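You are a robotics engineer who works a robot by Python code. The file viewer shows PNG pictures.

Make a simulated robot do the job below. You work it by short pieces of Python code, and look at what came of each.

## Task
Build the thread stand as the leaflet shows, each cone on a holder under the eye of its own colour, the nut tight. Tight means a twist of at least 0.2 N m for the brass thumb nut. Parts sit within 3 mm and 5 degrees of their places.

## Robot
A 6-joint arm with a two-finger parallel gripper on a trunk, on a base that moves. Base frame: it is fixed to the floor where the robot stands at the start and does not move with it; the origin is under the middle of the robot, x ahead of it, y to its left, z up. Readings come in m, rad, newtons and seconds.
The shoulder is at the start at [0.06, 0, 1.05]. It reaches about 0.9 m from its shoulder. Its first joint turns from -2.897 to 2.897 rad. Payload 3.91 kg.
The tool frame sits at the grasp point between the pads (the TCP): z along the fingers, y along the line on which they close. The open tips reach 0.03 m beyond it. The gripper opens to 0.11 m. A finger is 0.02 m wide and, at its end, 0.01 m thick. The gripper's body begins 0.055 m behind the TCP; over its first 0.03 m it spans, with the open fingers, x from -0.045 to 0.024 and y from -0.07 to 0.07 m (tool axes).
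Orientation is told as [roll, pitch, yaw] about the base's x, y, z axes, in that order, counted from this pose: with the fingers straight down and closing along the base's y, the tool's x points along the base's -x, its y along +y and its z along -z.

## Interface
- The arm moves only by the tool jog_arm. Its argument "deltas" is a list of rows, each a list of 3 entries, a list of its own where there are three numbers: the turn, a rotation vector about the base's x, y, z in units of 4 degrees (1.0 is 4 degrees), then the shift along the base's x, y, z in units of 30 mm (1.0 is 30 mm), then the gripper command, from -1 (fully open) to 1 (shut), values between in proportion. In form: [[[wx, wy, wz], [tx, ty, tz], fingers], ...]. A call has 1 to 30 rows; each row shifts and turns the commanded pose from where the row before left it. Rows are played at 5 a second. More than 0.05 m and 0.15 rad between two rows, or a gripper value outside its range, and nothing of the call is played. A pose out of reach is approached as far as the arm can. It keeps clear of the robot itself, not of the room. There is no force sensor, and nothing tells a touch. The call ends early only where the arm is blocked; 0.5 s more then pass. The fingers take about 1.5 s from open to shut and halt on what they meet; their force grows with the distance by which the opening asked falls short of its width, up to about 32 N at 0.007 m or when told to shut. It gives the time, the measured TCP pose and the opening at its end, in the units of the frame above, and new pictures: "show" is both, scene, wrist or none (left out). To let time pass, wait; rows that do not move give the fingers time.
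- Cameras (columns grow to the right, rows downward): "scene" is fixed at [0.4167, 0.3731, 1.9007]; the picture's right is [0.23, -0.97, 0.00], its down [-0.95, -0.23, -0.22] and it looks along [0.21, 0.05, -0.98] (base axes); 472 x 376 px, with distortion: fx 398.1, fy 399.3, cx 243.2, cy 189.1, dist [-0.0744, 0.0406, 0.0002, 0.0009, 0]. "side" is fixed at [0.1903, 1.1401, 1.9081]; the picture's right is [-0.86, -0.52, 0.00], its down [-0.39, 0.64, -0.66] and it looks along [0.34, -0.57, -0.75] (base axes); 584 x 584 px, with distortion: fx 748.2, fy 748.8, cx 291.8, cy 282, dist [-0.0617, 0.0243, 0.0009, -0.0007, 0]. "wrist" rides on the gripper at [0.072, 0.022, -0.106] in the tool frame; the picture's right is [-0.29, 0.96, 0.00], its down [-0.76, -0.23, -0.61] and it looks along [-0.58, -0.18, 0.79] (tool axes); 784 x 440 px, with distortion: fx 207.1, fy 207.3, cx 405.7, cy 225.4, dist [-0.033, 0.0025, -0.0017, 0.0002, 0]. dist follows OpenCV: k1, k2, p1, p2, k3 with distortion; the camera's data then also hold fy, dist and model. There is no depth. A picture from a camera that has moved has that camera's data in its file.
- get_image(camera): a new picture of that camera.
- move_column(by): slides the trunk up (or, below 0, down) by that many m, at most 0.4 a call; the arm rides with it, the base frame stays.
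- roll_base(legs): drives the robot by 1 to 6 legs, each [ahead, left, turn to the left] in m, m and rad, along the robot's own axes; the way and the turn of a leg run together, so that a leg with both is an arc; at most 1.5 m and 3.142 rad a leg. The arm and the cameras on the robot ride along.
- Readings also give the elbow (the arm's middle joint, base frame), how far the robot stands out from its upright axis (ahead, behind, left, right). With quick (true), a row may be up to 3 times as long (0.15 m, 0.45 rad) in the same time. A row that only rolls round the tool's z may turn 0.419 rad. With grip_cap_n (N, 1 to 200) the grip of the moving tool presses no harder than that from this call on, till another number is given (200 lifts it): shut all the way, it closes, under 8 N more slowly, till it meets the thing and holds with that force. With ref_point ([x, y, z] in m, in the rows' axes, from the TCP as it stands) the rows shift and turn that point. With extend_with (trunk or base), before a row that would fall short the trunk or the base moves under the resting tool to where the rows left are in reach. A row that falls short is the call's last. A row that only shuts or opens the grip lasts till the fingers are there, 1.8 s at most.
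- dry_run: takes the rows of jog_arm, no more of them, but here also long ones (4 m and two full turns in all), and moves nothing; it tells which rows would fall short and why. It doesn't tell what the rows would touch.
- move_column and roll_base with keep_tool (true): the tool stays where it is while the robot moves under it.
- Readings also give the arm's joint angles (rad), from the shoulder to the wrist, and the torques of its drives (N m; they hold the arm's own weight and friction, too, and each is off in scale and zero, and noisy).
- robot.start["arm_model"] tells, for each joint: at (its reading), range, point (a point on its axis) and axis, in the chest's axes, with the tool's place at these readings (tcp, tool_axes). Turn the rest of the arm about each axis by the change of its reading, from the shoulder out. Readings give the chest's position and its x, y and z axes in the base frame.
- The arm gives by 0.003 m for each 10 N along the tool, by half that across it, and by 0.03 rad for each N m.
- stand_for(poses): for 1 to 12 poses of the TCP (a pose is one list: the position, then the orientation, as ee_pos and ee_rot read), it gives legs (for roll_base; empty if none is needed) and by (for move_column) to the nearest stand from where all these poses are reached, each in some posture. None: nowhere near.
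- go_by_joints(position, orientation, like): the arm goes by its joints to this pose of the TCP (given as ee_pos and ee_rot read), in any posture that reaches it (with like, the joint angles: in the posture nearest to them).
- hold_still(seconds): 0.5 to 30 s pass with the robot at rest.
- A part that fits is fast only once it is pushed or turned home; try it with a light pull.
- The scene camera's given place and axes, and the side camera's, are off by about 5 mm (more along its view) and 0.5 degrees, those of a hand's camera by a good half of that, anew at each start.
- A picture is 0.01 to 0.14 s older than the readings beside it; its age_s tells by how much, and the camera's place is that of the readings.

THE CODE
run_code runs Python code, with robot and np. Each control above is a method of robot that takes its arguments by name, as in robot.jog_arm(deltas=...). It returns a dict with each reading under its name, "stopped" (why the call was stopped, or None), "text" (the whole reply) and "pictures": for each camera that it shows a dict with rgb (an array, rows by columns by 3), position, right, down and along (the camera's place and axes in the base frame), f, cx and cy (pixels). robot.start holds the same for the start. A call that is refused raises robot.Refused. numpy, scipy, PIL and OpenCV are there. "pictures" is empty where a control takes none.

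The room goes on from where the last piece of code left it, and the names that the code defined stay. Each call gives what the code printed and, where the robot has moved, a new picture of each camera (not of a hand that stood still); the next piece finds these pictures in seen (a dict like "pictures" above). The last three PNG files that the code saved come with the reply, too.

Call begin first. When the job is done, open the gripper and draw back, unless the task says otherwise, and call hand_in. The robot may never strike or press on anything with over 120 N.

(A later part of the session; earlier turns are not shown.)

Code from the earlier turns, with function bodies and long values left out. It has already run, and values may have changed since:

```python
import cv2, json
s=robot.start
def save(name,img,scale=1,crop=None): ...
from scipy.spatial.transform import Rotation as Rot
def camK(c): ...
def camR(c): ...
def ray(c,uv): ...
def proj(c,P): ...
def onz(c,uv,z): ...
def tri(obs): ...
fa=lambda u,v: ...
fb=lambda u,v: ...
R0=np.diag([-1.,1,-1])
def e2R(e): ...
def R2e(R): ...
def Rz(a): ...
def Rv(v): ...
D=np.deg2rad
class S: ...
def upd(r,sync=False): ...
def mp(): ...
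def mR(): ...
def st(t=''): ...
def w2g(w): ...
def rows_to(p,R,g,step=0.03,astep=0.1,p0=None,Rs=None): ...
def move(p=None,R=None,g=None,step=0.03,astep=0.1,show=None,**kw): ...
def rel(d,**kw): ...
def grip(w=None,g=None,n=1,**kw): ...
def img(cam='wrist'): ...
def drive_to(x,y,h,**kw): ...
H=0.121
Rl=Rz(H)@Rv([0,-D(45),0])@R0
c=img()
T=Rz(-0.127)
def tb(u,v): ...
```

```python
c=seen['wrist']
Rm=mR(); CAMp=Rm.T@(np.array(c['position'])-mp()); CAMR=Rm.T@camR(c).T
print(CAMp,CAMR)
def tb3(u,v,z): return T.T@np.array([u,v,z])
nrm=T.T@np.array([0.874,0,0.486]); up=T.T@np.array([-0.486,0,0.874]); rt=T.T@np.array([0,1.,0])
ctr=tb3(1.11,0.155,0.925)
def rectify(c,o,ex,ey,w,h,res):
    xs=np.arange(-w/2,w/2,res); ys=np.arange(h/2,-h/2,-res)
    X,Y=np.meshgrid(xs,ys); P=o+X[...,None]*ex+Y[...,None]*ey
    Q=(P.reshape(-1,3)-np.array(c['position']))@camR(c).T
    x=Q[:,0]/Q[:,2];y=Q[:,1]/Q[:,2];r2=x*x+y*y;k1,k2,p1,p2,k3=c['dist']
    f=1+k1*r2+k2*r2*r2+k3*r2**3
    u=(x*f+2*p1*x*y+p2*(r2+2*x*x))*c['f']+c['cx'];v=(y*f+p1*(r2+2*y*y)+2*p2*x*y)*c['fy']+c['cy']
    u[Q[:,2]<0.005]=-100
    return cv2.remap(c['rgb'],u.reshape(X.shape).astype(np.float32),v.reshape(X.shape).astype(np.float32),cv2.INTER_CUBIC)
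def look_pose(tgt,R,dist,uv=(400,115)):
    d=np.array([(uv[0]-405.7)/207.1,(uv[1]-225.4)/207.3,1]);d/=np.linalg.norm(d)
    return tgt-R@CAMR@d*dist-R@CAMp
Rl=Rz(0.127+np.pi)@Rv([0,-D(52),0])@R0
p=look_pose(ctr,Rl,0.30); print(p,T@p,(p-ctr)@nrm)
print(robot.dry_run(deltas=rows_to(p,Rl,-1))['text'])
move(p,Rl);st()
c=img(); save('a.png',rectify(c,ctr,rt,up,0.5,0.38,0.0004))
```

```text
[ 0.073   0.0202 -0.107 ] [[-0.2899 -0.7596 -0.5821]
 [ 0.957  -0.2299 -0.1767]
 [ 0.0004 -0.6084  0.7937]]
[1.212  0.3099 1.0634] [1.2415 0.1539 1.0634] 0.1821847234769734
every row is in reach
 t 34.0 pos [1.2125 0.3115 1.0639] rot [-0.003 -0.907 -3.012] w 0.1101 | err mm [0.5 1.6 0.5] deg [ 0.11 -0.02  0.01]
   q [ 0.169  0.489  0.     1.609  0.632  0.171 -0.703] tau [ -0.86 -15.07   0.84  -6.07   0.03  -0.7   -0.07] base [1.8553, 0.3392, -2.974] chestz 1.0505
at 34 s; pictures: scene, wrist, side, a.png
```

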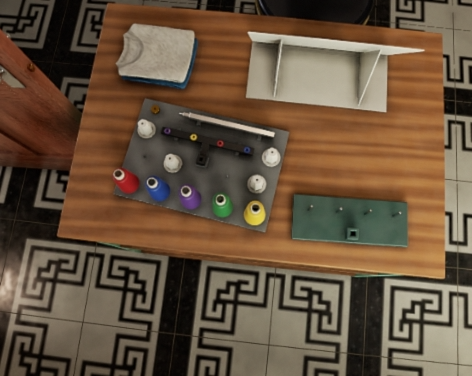

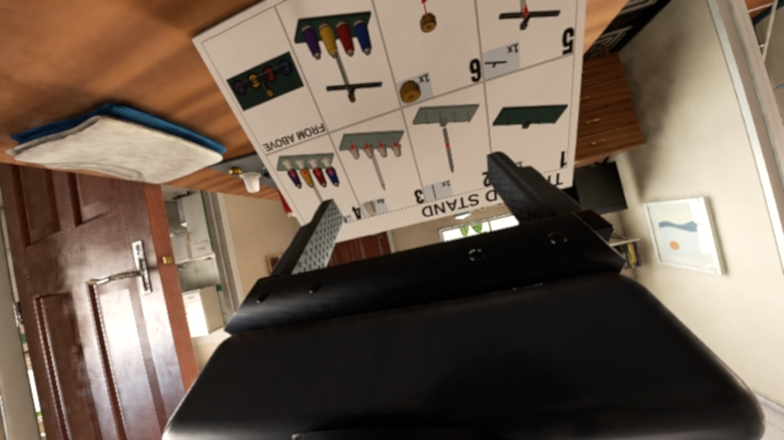

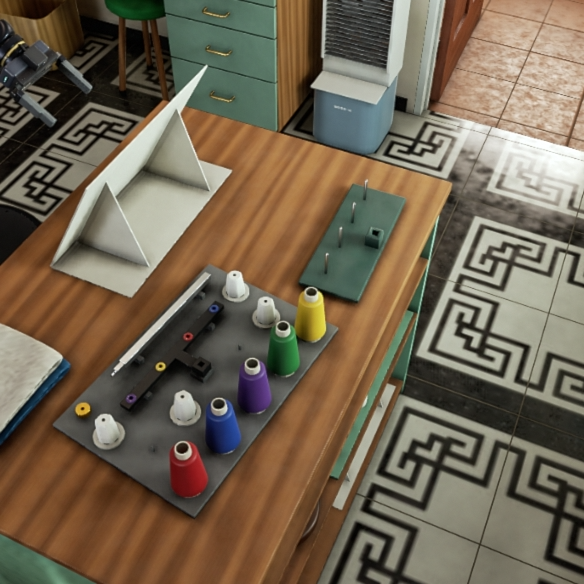

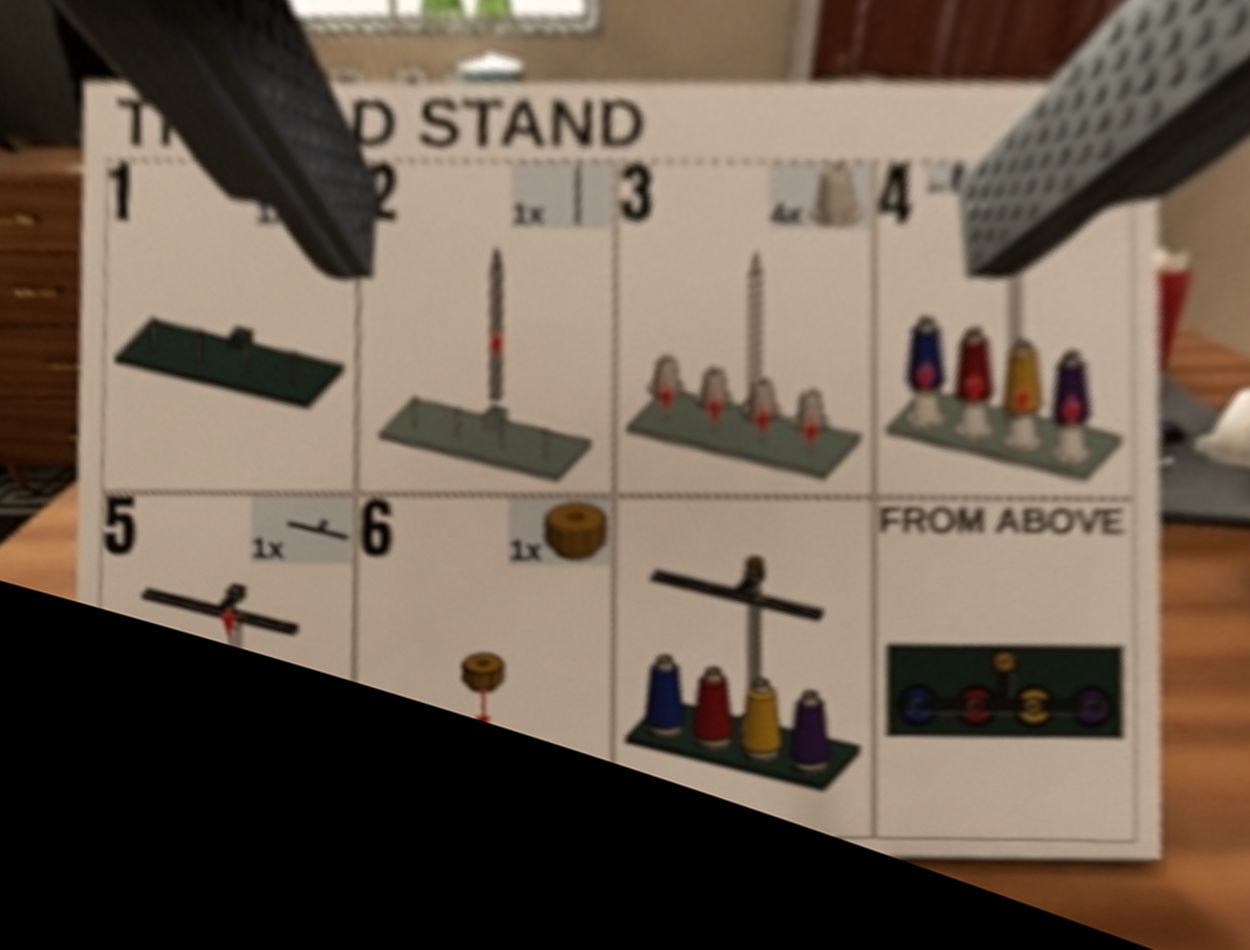

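```python
LV=[]
def lookq(a,b,dist=0.2):
    t=ctr+rt*a+up*b
    p=look_pose(t,Rl,dist,(400,105))
    tip=p+Rl[:,2]*0.03
    assert (tip-ctr)@nrm>0.04,(tip-ctr)@nrm
    r=move(p,Rl); c=img(); LV.append(c)
    return rectify(c,t,rt,up,0.26,0.19,0.00033)
ims=[lookq(-0.105,0.075),lookq(0.105,0.075),lookq(0.105,-0.07),lookq(-0.105,-0.07)]
st()
save('a.png',np.hstack([ims[0],ims[1]])); save('b.png',np.hstack([ims[3],ims[2]]))
```

```text
t 41.4 pos [1.1623 0.2545 0.9621] rot [ 0.012 -0.894 -3.016] w 0.1101 | err mm [-5.9 46.6  2.6] deg [-0.33 -0.83  0.46]
   q [ 0.051  0.784  0.     1.482  2.311  0.028 -2.316] tau [ -0.91 -19.48   0.83  -5.18  -0.17   0.82  -0.06] base [1.8553, 0.3392, -2.974] chestz 1.0505
at 41 s; pictures: scene, wrist, side, a.png, b.png
```

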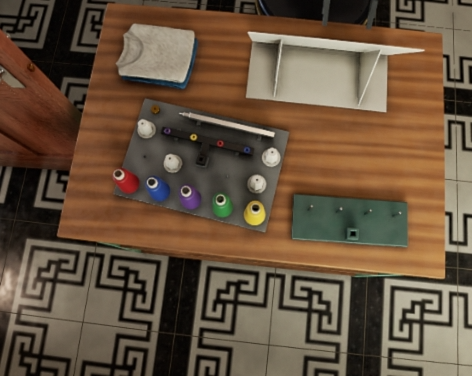

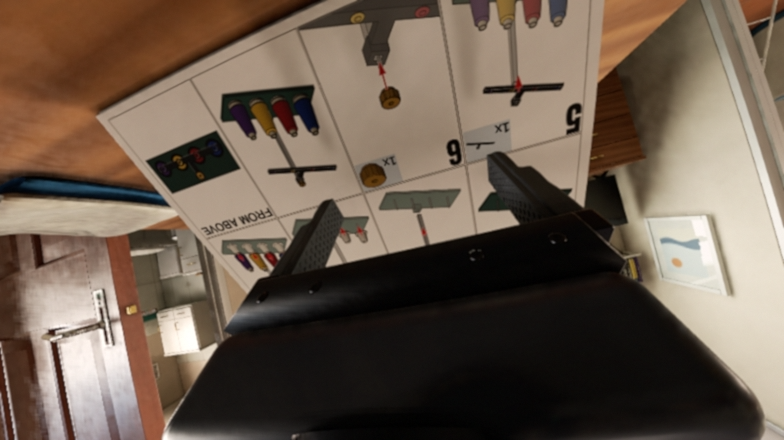

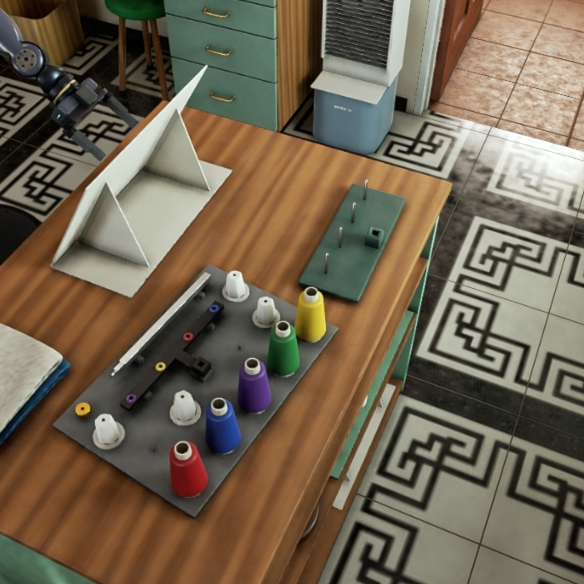

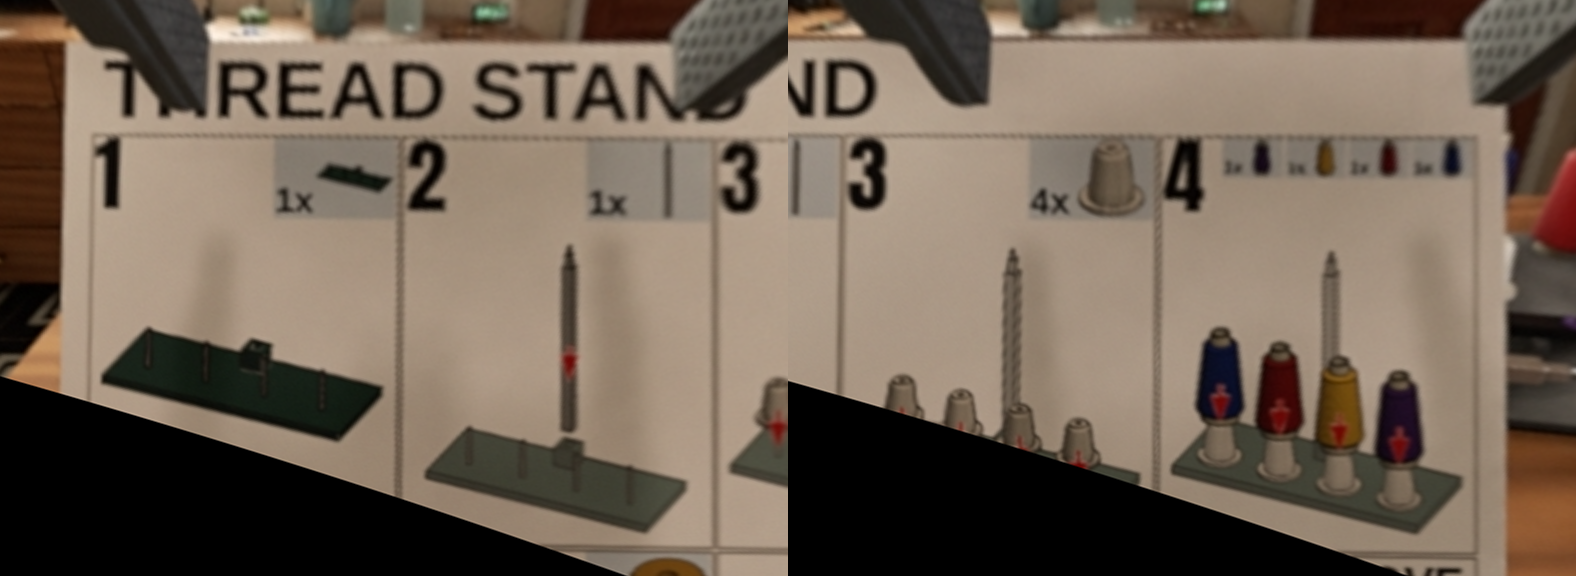

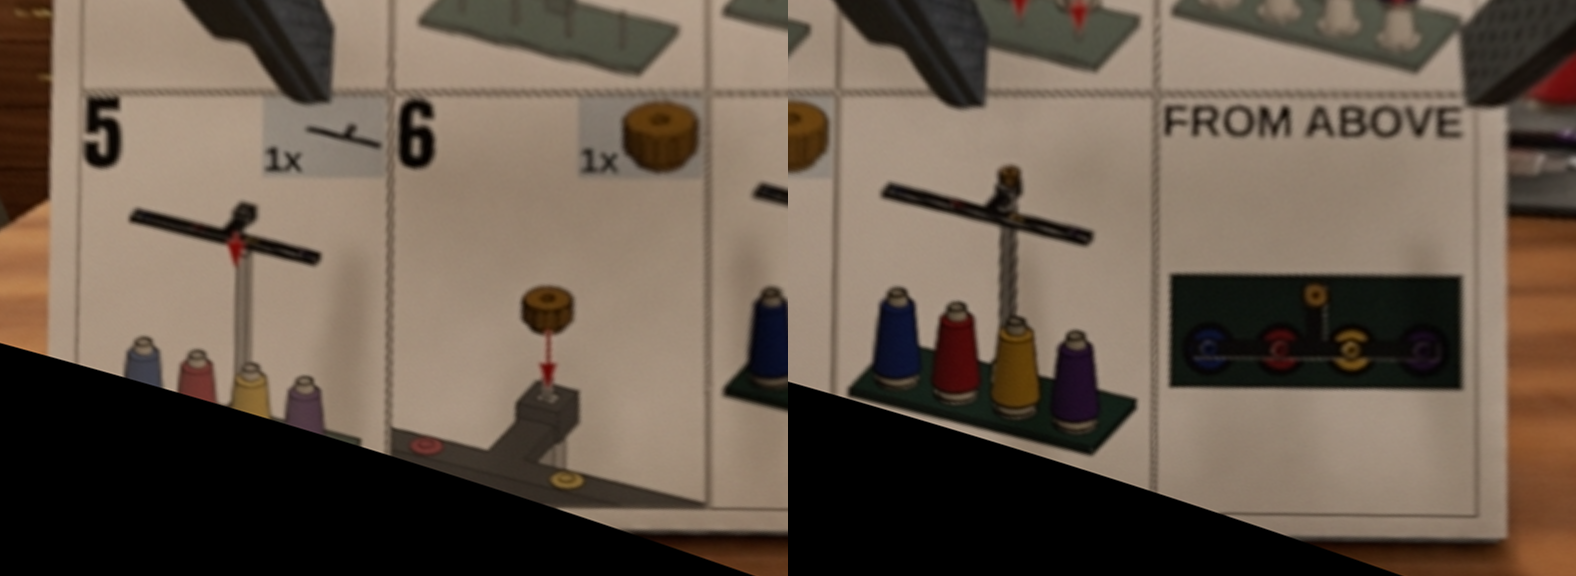

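```python
print(S.r['text'])
S.p=mp();S.R=mR()
tgt=S.p+nrm*0.12+np.array([0,0,0.1]); Rt=Rz(0.127+np.pi)@Rv([0,-D(20),0])@R0
print(robot.dry_run(deltas=rows_to(S.p+nrm*0.1,S.R,-1))['text'])
print(robot.dry_run(deltas=rows_to(tgt,Rt,-1))['text'])
```

```text
clock: 41.4
ee_pos: [1.1623, 0.2545, 0.9621]
ee_rot: [0.012, -0.894, -3.016]
width: 0.1101
joint angles: [0.051, 0.784, 0.0, 1.482, 2.311, 0.028, -2.316]
joint torques: [-0.91, -19.48, 0.83, -5.18, -0.17, 0.82, -0.06]
elbow: [1.5586, 0.3033, 1.3282]
out of reach, approached as far as the arm can: row 6 (row 6: joint 4 at its end (1 is at the shoulder); short by 0.016 m and 0.0 rad)
joints allow a turn about the tool's z of: [5.76, -0.524]
trunk travel left (down, up): [-0.49, 0.1]
robot x, y, heading: [1.8553, 0.3392, -2.974]
stands out: [0.726, 0.296, 0.296, 0.296]
chest position: [1.8513, 0.3417, 1.0505]
chest axes: [[-0.986, -0.1666, -0.001], [0.1666, -0.986, -0.0004], [-0.0009, -0.0006, 1.0]]
every row is in reach
would fall short: row 1, 2, 3, 4, 5, 6, 7 (row 1: the arm can't take that pose from this posture; short by 0.025 m and 0.07 rad; another posture of the arm reaches the last pose; with extend_with the robot looks for a place from which the rows are in reach)
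at 41 s; pictures: scene, wrist, side
```

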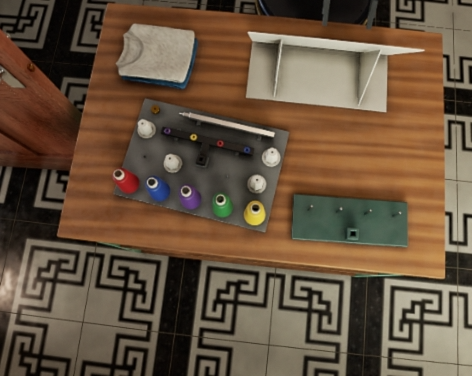

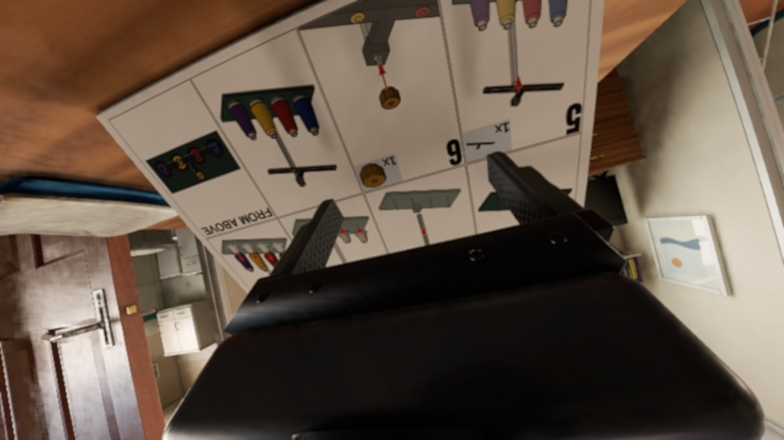

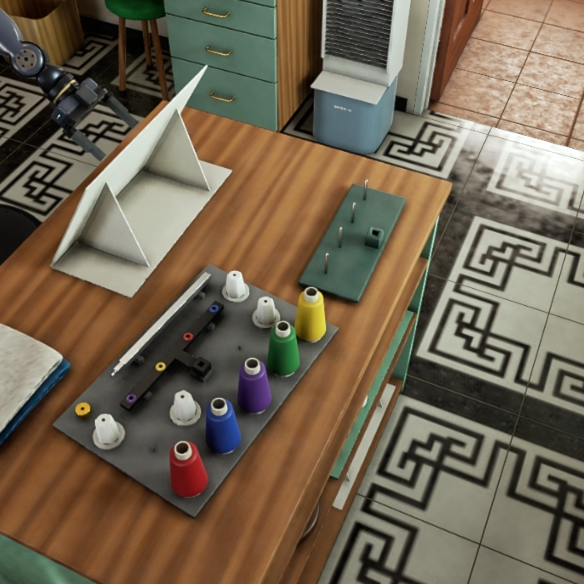

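```python
def upd(r,sync=False):
    S.r=r
    bad=r.get('stopped') or ('out of reach' in r['text'])
    r['bad']=bool(bad)
    if sync or bad:
        S.p=np.array(r['ee_pos']); S.R=e2R(r['ee_rot'])
    if bad: print('!!',r.get('stopped'),[l for l in r['text'].split('\n') if 'reach' in l or 'block' in l])
    return r
class Halt(Exception): pass
def move(p=None,R=None,g=None,step=0.03,astep=0.1,show=None,soft=False,**kw):
    p=S.p.copy() if p is None else np.array(p,float); R=S.R.copy() if R is None else R
    if g is not None: S.g=g
    rows=rows_to(p,R,S.g,step,astep)
    for i in range(0,len(rows),30):
        a=dict(kw)
        if show and i+30>=len(rows): a['show']=show
        r=robot.jog_arm(deltas=rows[i:i+30],**a); upd(r)
        if r['bad']:
            if soft: return r
            raise Halt(r['text'])
    S.p=p;S.R=R
    return r
AM=s['arm_model']
def fk(q):
    Tm=np.eye(4)
    for i in range(7):
        if i==2: continue
        a=np.array(AM['axis'][i]);a=a/np.linalg.norm(a);pt=np.array(AM['point'][i])
        Rr=Rv(a*(q[i]-AM['at'][i])); M=np.eye(4);M[:3,:3]=Rr;M[:3,3]=pt-Rr@pt; Tm=Tm@M
    return Tm[:3,:3]@np.array(AM['tcp'])+Tm[:3,3], Tm[:3,:3]@np.array(AM['tool_axes']).T
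def fkw(q,r=None):
    r=S.r if r is None else r
    C=np.array(r['chest axes']).T; p,R=fk(q); return C@p+np.array(r['chest position']),C@R
print(fkw(S.r['joint angles']),mp(),mR())
move(S.p+nrm*0.1); st()
rel([0.05,0,0.05]); st()
r=upd(robot.go_by_joints(position=[1.42,0.33,1.22],orientation=[0,-0.2,-2.974],like=[0.1,0,0,1.45,0,1.4,-0.1]),True); st()
```

```text
(array([1.1631, 0.2543, 0.9625]), array([[ 0.6214,  0.135 , -0.7717],
       [ 0.0776, -0.9908, -0.1108],
       [-0.7796,  0.009 , -0.6262]])) [1.1623 0.2545 0.9621] [[ 0.6214  0.1345 -0.7719]
 [ 0.0785 -0.9909 -0.1096]
 [-0.7796  0.0075 -0.6263]]
 t 43.6 pos [1.249  0.2652 1.011 ] rot [ 0.012 -0.892 -3.014] w 0.1101 | err mm [ 0.  -0.4  0.3] deg [ 0.01 -0.11  0.11]
   q [ 0.056  0.513  0.     1.77   2.522  0.042 -2.531] tau [ -0.53 -13.79   0.8   -5.14  -0.06   0.97  -0.08] base [1.8553, 0.3392, -2.974] chestz 1.0505
!! None ["out of reach, approached as far as the arm can: row 2 (row 2: the arm can't take that pose from this posture; short by 0.018 m and 0.0 rad)"]
Traceback (most recent call last):
  File "code11", line 37, in <module>
    rel([0.05,0,0.05]); st()
    ~~~^^^^^^^^^^^^^^^
  File "code4", line 39, in rel
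    def rel(d,**kw): return move(S.p+np.array(d,float),**kw)
                            ~~~~^^^^^^^^^^^^^^^^^^^^^^^^^^^^
  File "code11", line 21, in move
    raise Halt(r['text'])
Halt: clock: 44.2
ee_pos: [1.2718, 0.2659, 1.0306]
ee_rot: [0.007, -0.9, -3.015]
width: 0.1101
joint angles: [0.045, 0.426, 0.0, 1.829, 2.463, 0.016, -2.464]
joint torques: [-1.48, -12.67, 0.86, -5.43, -0.09, 0.75, -0.06]
elbow: [1.6733, 0.3151, 1.3959]
out of reach, approached as far as the arm can: row 2 (row 2: the arm can't take that pose from this posture; short by 0.018 m and 0.0 rad)
joints allow a turn about the tool's z of: [5.76, -2.618]
trunk travel left (down, up): [-0.49, 0.1]
robot x, y, heading: [1.8554, 0.3392, -2.974]
stands out: [0.617, 0.296, 0.296, 0.296]
chest position: [1.8519, 0.3418, 1.0504]
chest axes: [[-0.986, -0.1666, -0.0004], [0.1666, -0.986, -0.0004], [-0.0004, -0.0005, 1.0]]
at 44 s; pictures: scene, wrist, side
```

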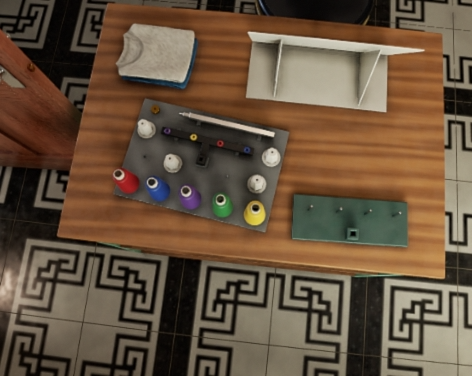

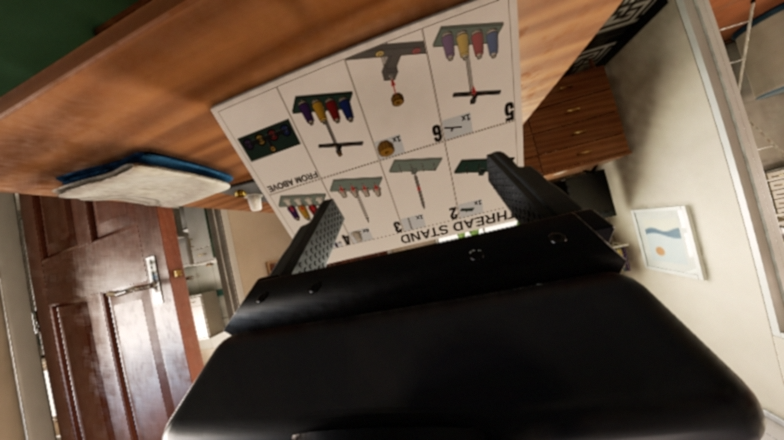

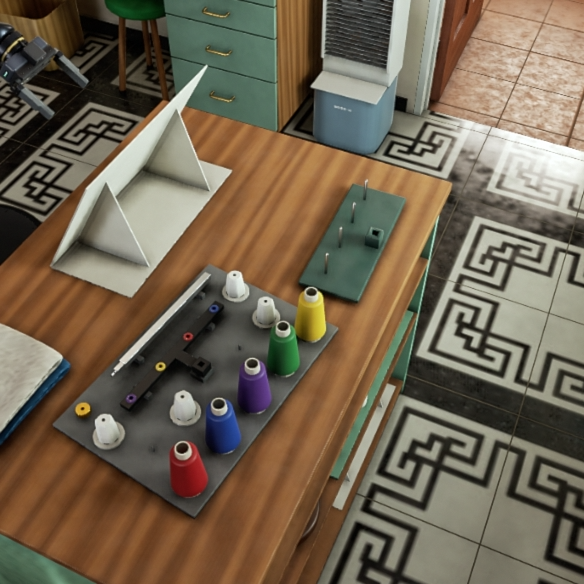

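```python
upd(robot.roll_base(legs=[[-0.1,0,0]]),True)
r=upd(robot.go_by_joints(position=[1.52,0.32,1.22],orientation=[0,-0.2,-2.974],like=[0.1,0,0,1.45,0,1.4,-0.1]),True); st()
```

```text
t 49.3 pos [1.5207 0.3187 1.2201] rot [-0.002 -0.205 -2.97 ] w 0.1101 | err mm [0. 0. 0.] deg [0. 0. 0.]
   q [ 0.106  0.061  0.     1.405  0.021  1.473 -0.106] tau [-0.87 -7.52  0.78 -6.79 -0.07 -0.28 -0.11] base [1.9484, 0.3597, -2.968] chestz 1.0504
at 49 s; pictures: scene, wrist, side
```

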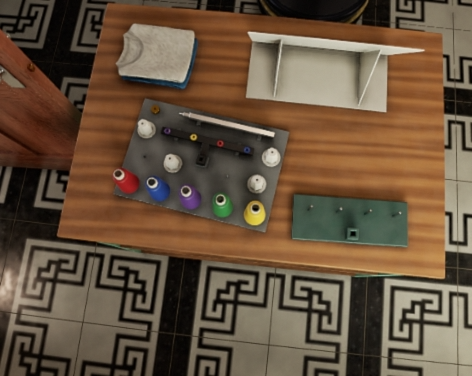

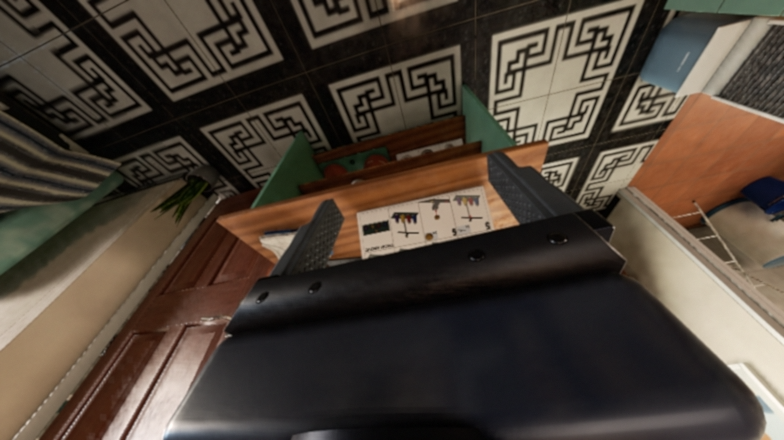

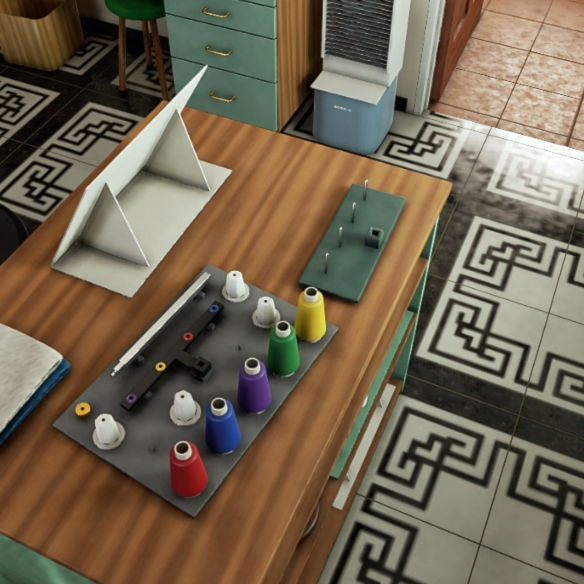

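```python
r=drive_to(*tb(1.85,-0.55),0.127+np.pi); st()
r=drive_to(*tb(1.6,-0.66),0.127+np.pi); st()
r=drive_to(*tb(0.9,-0.67),0.127+np.pi); st()
r=drive_to(*tb(0.05,-0.67),0.127+np.pi/2); st()
```

```text
t 53.3 pos [ 1.4739 -0.3361  1.2191] rot [ 0.    -0.204 -3.012] w 0.1101 | err mm [0. 0. 0.] deg [0. 0. 0.]
   q [ 0.106  0.061  0.     1.403  0.021  1.475 -0.101] tau [-1.12 -6.93  0.81 -6.93 -0.11 -0.17 -0.03] base [1.9034, -0.3139, -3.007] chestz 1.0494
 t 55.5 pos [ 1.2389 -0.4754  1.2199] rot [ 0.    -0.204 -3.014] w 0.1101 | err mm [0. 0. 0.] deg [0. 0. 0.]
   q [ 0.106  0.061  0.     1.403  0.021  1.475 -0.099] tau [-0.96 -6.85  0.8  -7.07 -0.05 -0.19 -0.07] base [1.6698, -0.4501, -3.008] chestz 1.0499
 t 59.5 pos [ 0.5632 -0.575   1.2198] rot [ 0.    -0.204 -3.012] w 0.1101 | err mm [0. 0. 0.] deg [0. 0. 0.]
   q [ 0.106  0.061  0.     1.403  0.021  1.475 -0.099] tau [-0.87 -7.39  0.84 -6.82 -0.06 -0.23 -0.08] base [0.9866, -0.5528, -3.007] chestz 1.0501
 t 67.9 pos [ 0.1047 -0.2305  1.2201] rot [ 0.    -0.205  1.681] w 0.1101 | err mm [0. 0. 0.] deg [0. 0. 0.]
   q [ 0.106  0.061  0.     1.403  0.021  1.475 -0.101] tau [-1.27 -7.2   0.85 -6.96 -0.1  -0.18 -0.05] base [0.1184, -0.6636, 1.688] chestz 1.0499
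at 68 s; pictures: scene, wrist, side
```

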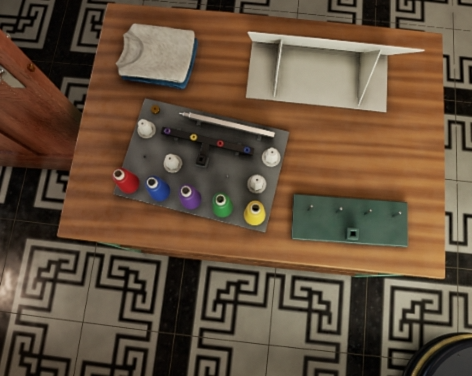

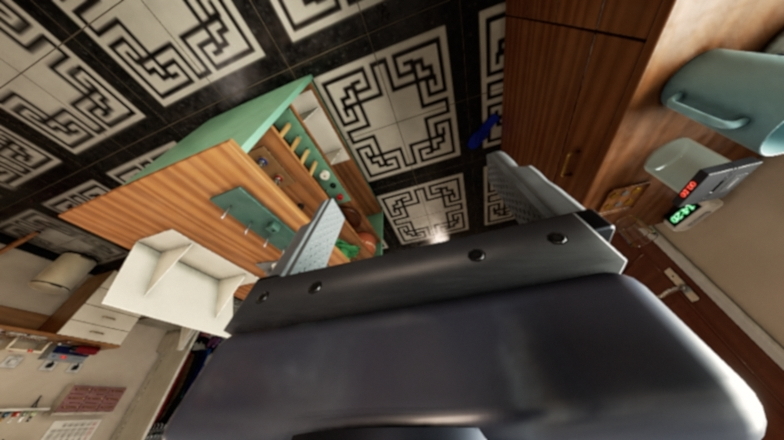

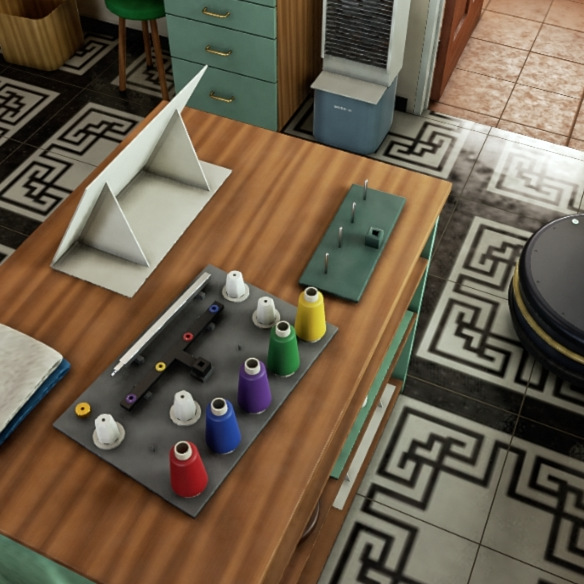

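```python
r=drive_to(*tb(0.05,0.25),0.127); st()
r=drive_to(*tb(0.13,0.25),0.127); st()
```

```text
t 76.4 pos [0.4535 0.26   1.2206] rot [ 0.    -0.204  0.109] w 0.1101 | err mm [0. 0. 0.] deg [0. 0. 0.]
   q [ 0.106  0.061  0.     1.403  0.021  1.475 -0.099] tau [-1.24 -7.19  0.81 -6.99 -0.11 -0.18 -0.04] base [0.023, 0.2473, 0.111] chestz 1.0496
 t 77.8 pos [0.5298 0.2854 1.2195] rot [ 0.    -0.203  0.123] w 0.1101 | err mm [0. 0. 0.] deg [0. 0. 0.]
   q [ 0.106  0.061  0.     1.403  0.021  1.475 -0.099] tau [-1.   -7.15  0.86 -7.06 -0.03 -0.15 -0.08] base [0.0987, 0.2666, 0.13] chestz 1.051
at 78 s; pictures: scene, wrist, side
```

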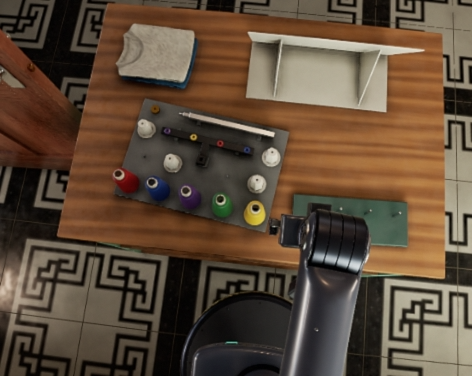

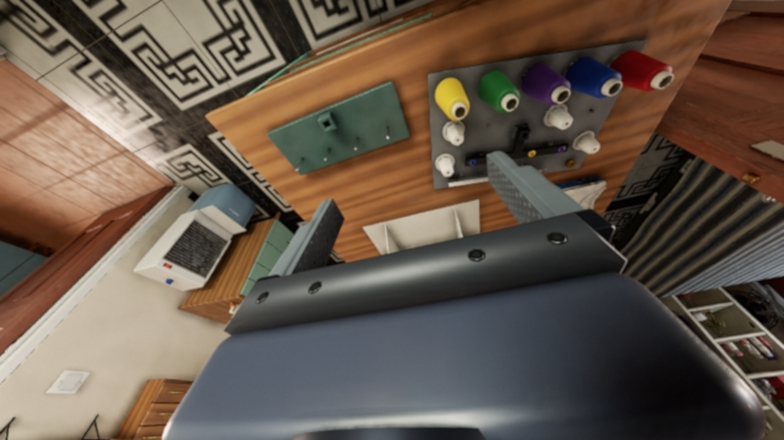

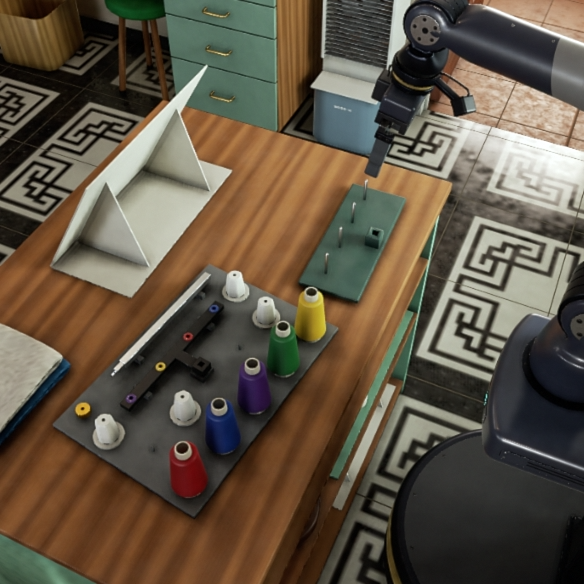

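```python
V=[]
def snap(tag=''):
    r=robot.get_image(camera='wrist'); c=r['pictures']['wrist']
    c['tag']=tag; c['cp']=S.p.copy(); c['cR']=S.R.copy(); c['mp']=mp(); c['mR']=mR(); c['q']=S.r['joint angles']; c['w']=S.r['width']; c['rd']={k:v for k,v in S.r.items() if k!='pictures'}
    V.append(c); return c
def down(yaw,pitch=0): return Rz(yaw)@Rv([0,-pitch,0])@R0
cb=np.array([0.635,0.118,0.83])
for yaw in [0,45,90,-45,-90,-135]:
    R=down(0.15+D(yaw))
    p=cb-R@np.array([0.03,0.0,0]); p[2]=0.915
    if yaw==0: move([p[0],p[1],1.05],R)
    move(p,R,astep=0.14); c=snap('base%d'%yaw); st()
    print('   camp',mR().T@(c['position']-mp()),S.R.T@(c['position']-S.p), np.rad2deg(Rot.from_matrix(S.R.T@camR(c).T@CAMR.T).as_rotvec()))
print(robot.get_image(camera='wrist').keys())
save('a.png',V[0]['rgb'],3,(150,0,670,260));save('b.png',V[2]['rgb'],3,(150,0,670,260));save('c.png',V[4]['rgb'],3,(150,0,670,260))
```

```text
t 81.7 pos [0.666  0.1217 0.9142] rot [-0.002  0.002  0.153] w 0.1101 | err mm [ 1.3 -0.8 -0.8] deg [-0.13  0.1   0.17]
   q [ 0.419  0.846  0.     1.248  0.     1.047 -0.442] tau [ -0.99 -20.52   0.8   -5.23  -0.1    0.05  -0.06] base [0.0987, 0.2666, 0.13] chestz 1.051
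   camp [ 0.0723  0.0215 -0.1058] [ 0.071   0.0206 -0.1051] [-0.1058  0.1524 -0.0655]
 t 83.4 pos [0.6531 0.1422 0.9145] rot [0.002 0.004 0.931] w 0.1101 | err mm [ 0.3  0.1 -0.5] deg [-0.12  0.23 -0.25]
   q [ 0.386  0.806  0.     1.323 -0.003  1.014 -1.185] tau [ -0.45 -18.57   0.83  -5.18  -0.12  -0.01  -0.03] base [0.0987, 0.2666, 0.13] chestz 1.051
   camp [ 0.0715  0.0217 -0.1053] [ 0.0708  0.0216 -0.1051] [-0.1524  0.2801  0.2382]
 t 85.0 pos [0.6308 0.148  0.9155] rot [0.    0.    1.724] w 0.1101 | err mm [0.3 0.3 0.5] deg [0.   0.   0.18]
   q [ 0.386  0.756  0.     1.417  0.     0.969 -1.981] tau [ -0.54 -18.5    0.83  -4.96  -0.17   0.15  -0.08] base [0.0987, 0.2666, 0.13] chestz 1.051
   camp [ 0.0715  0.022  -0.1066] [ 0.0713  0.0214 -0.1071] [-0.034   0.1339 -0.191 ]
 t 88.7 pos [0.6595 0.099  0.9138] rot [ 0.    -0.007 -0.639] w 0.1101 | err mm [ 0.4 -1.2 -1.2] deg [-0.24 -0.32 -0.21]
   q [ 0.461  0.845  0.     1.251 -0.002  1.04   0.309] tau [ -0.77 -20.33   0.8   -5.16  -0.01  -0.02  -0.12] base [0.0987, 0.2666, 0.13] chestz 1.051
   camp [ 0.0718  0.0223 -0.1058] [ 0.0715  0.0219 -0.1041] [-0.0024 -0.1879  0.2517]
 t 90.3 pos [0.6401 0.0864 0.9146] rot [-0.004 -0.004 -1.418] w 0.1101 | err mm [ 0.6 -1.9 -0.4] deg [-0.26  0.19  0.16]
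   q [ 0.496  0.815  0.     1.306 -0.005  1.021  1.056] tau [ -0.88 -19.6    0.83  -5.2   -0.12   0.16  -0.13] base [0.0987, 0.2666, 0.13] chestz 1.051
   camp [ 0.0729  0.0222 -0.1063] [ 0.0714  0.0227 -0.1055] [ 0.2048 -0.1386 -0.0689]
 t 91.9 pos [0.6163 0.0928 0.9135] rot [ 0.001  0.    -2.212] w 0.1101 | err mm [-0.9 -1.1 -1.5] deg [-0.03 -0.05 -0.33]
   q [ 0.501  0.764  0.     1.405 -0.003  0.97   1.841] tau [ -1.33 -18.45   0.9   -5.19  -0.15   0.1   -0.13] base [0.0987, 0.2666, 0.13] chestz 1.051
   camp [ 0.072   0.0215 -0.1059] [ 0.0705  0.0217 -0.1044] [-0.1655 -0.1514  0.2589]
dict_keys(['stopped', 'text', 'taken', 'pictures'])
at 92 s; pictures: scene, wrist, side, a.png, b.png, c.png
```

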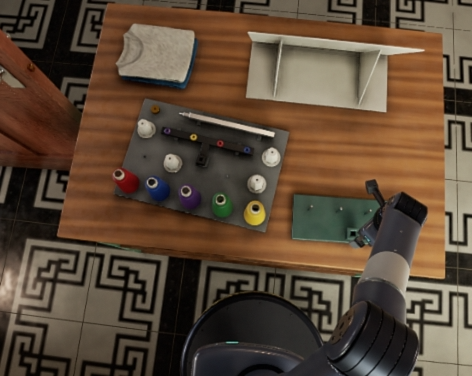

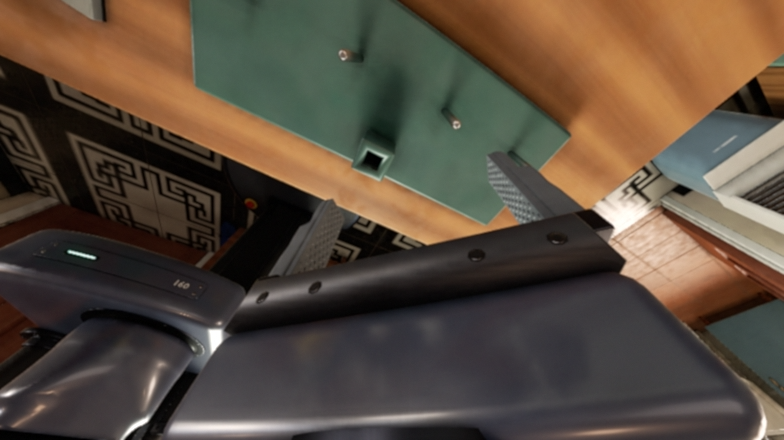

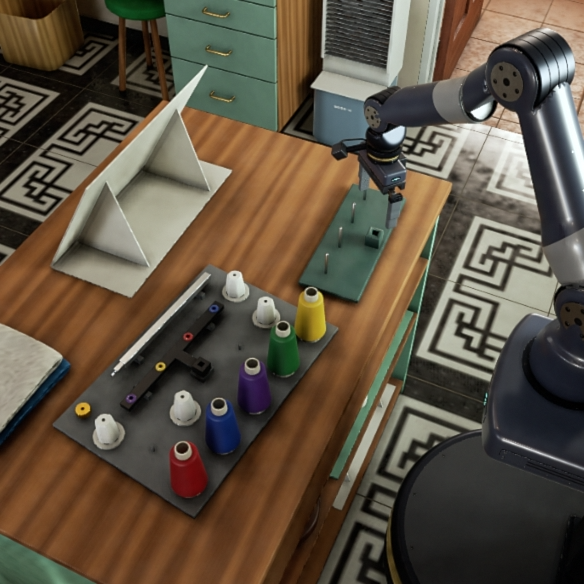

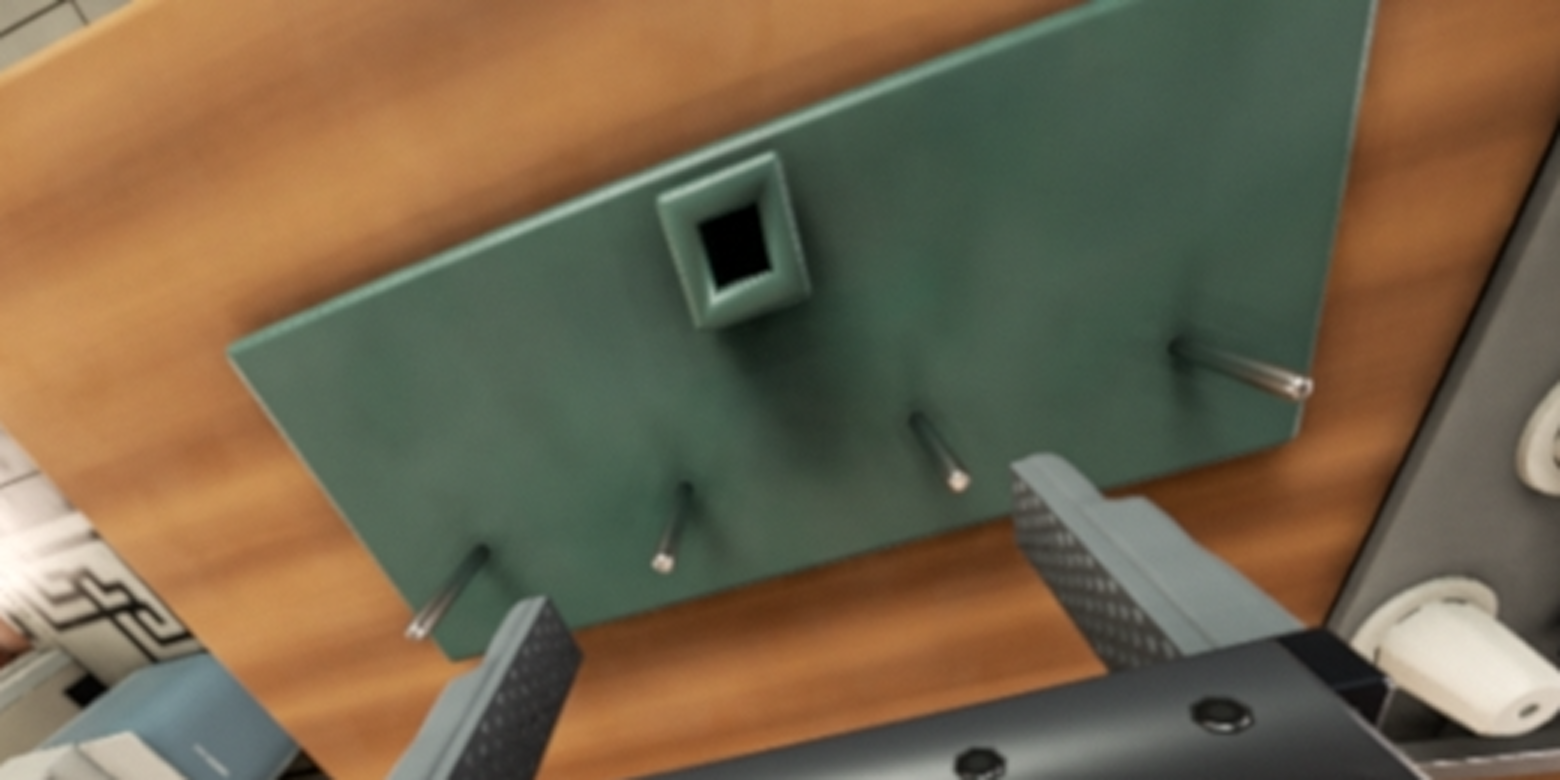

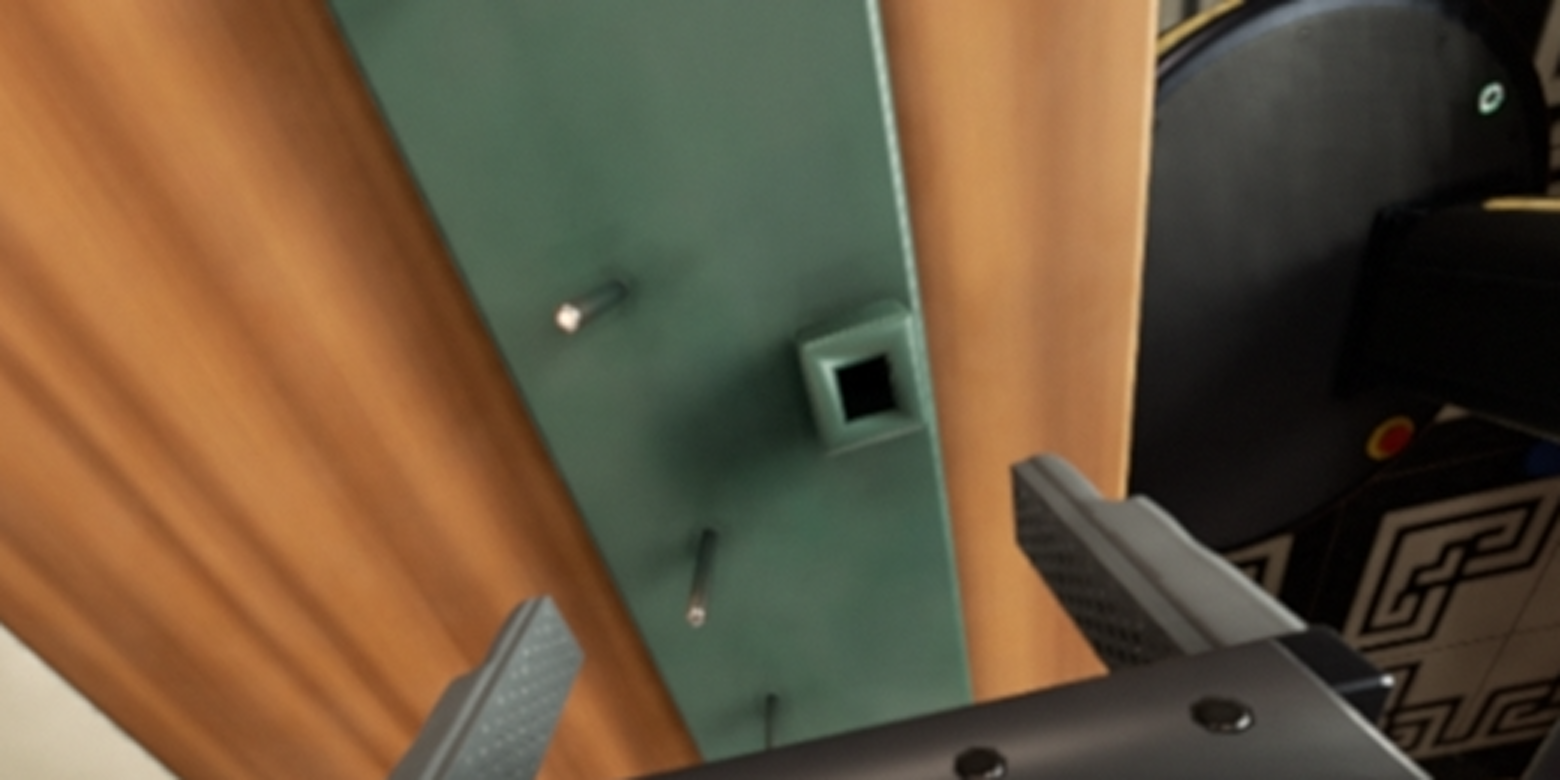

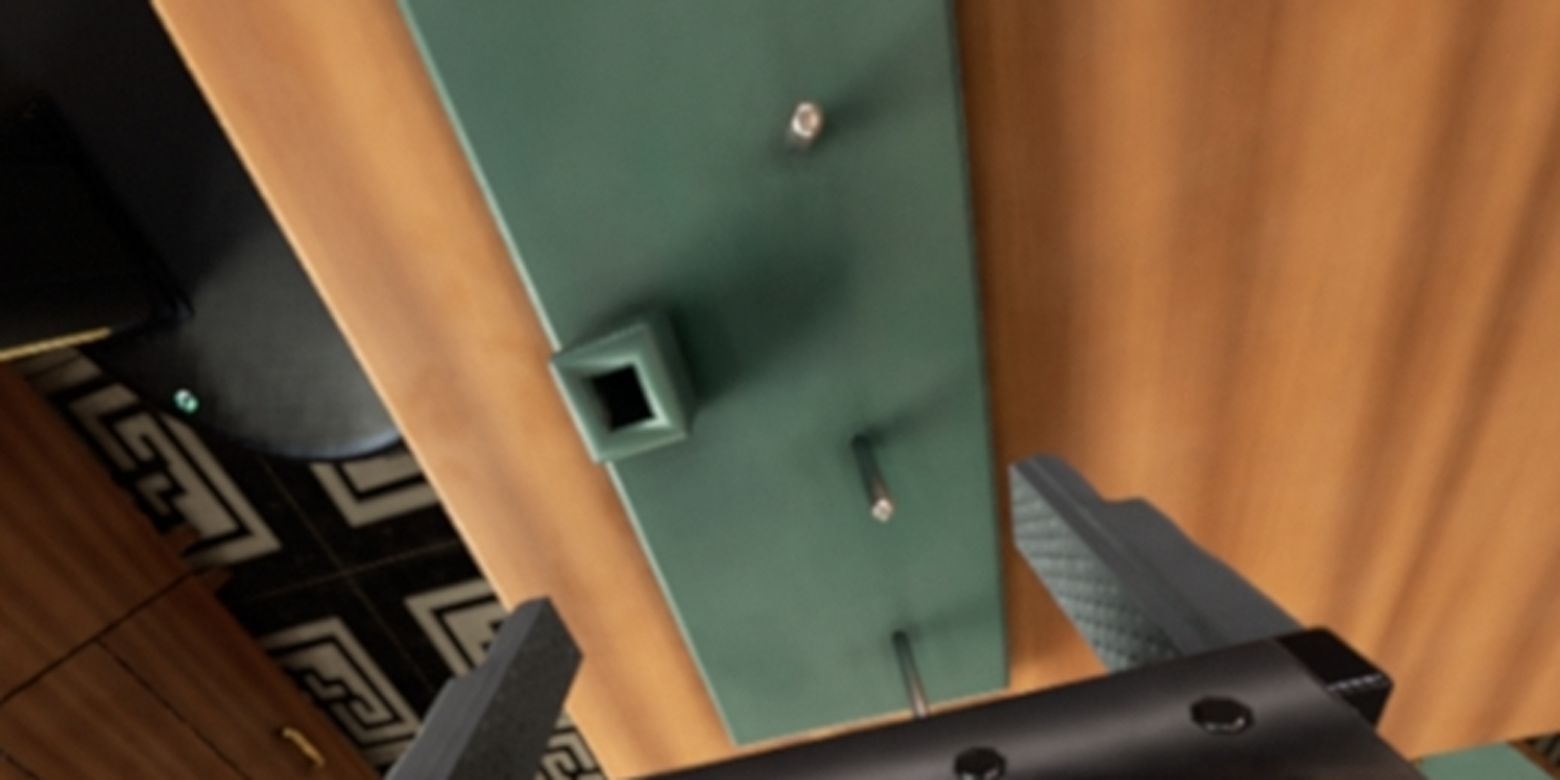

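```python
save('a.png',V[1]['rgb'],3,(150,0,670,260));save('b.png',V[3]['rgb'],3,(150,0,670,260));save('c.png',V[5]['rgb'],3,(150,0,670,260))
for c in V: print(c['position'],c['along'])
```

```text
[0.5914 0.1322 1.0201] [ 0.5998 -0.0859 -0.7955]
[0.5934 0.098  1.0201] [ 0.4852  0.3598 -0.797 ]
[0.62   0.074  1.0221] [ 0.0855  0.6004 -0.7951]
[0.6146 0.1602 1.0191] [ 0.3636 -0.4908 -0.7917]
[0.6513 0.1623 1.0205] [-0.0895 -0.6044 -0.7916]
[0.6765 0.1377 1.0194] [-0.4887 -0.3645 -0.7926]
at 92 s; pictures: a.png, b.png, c.png
```

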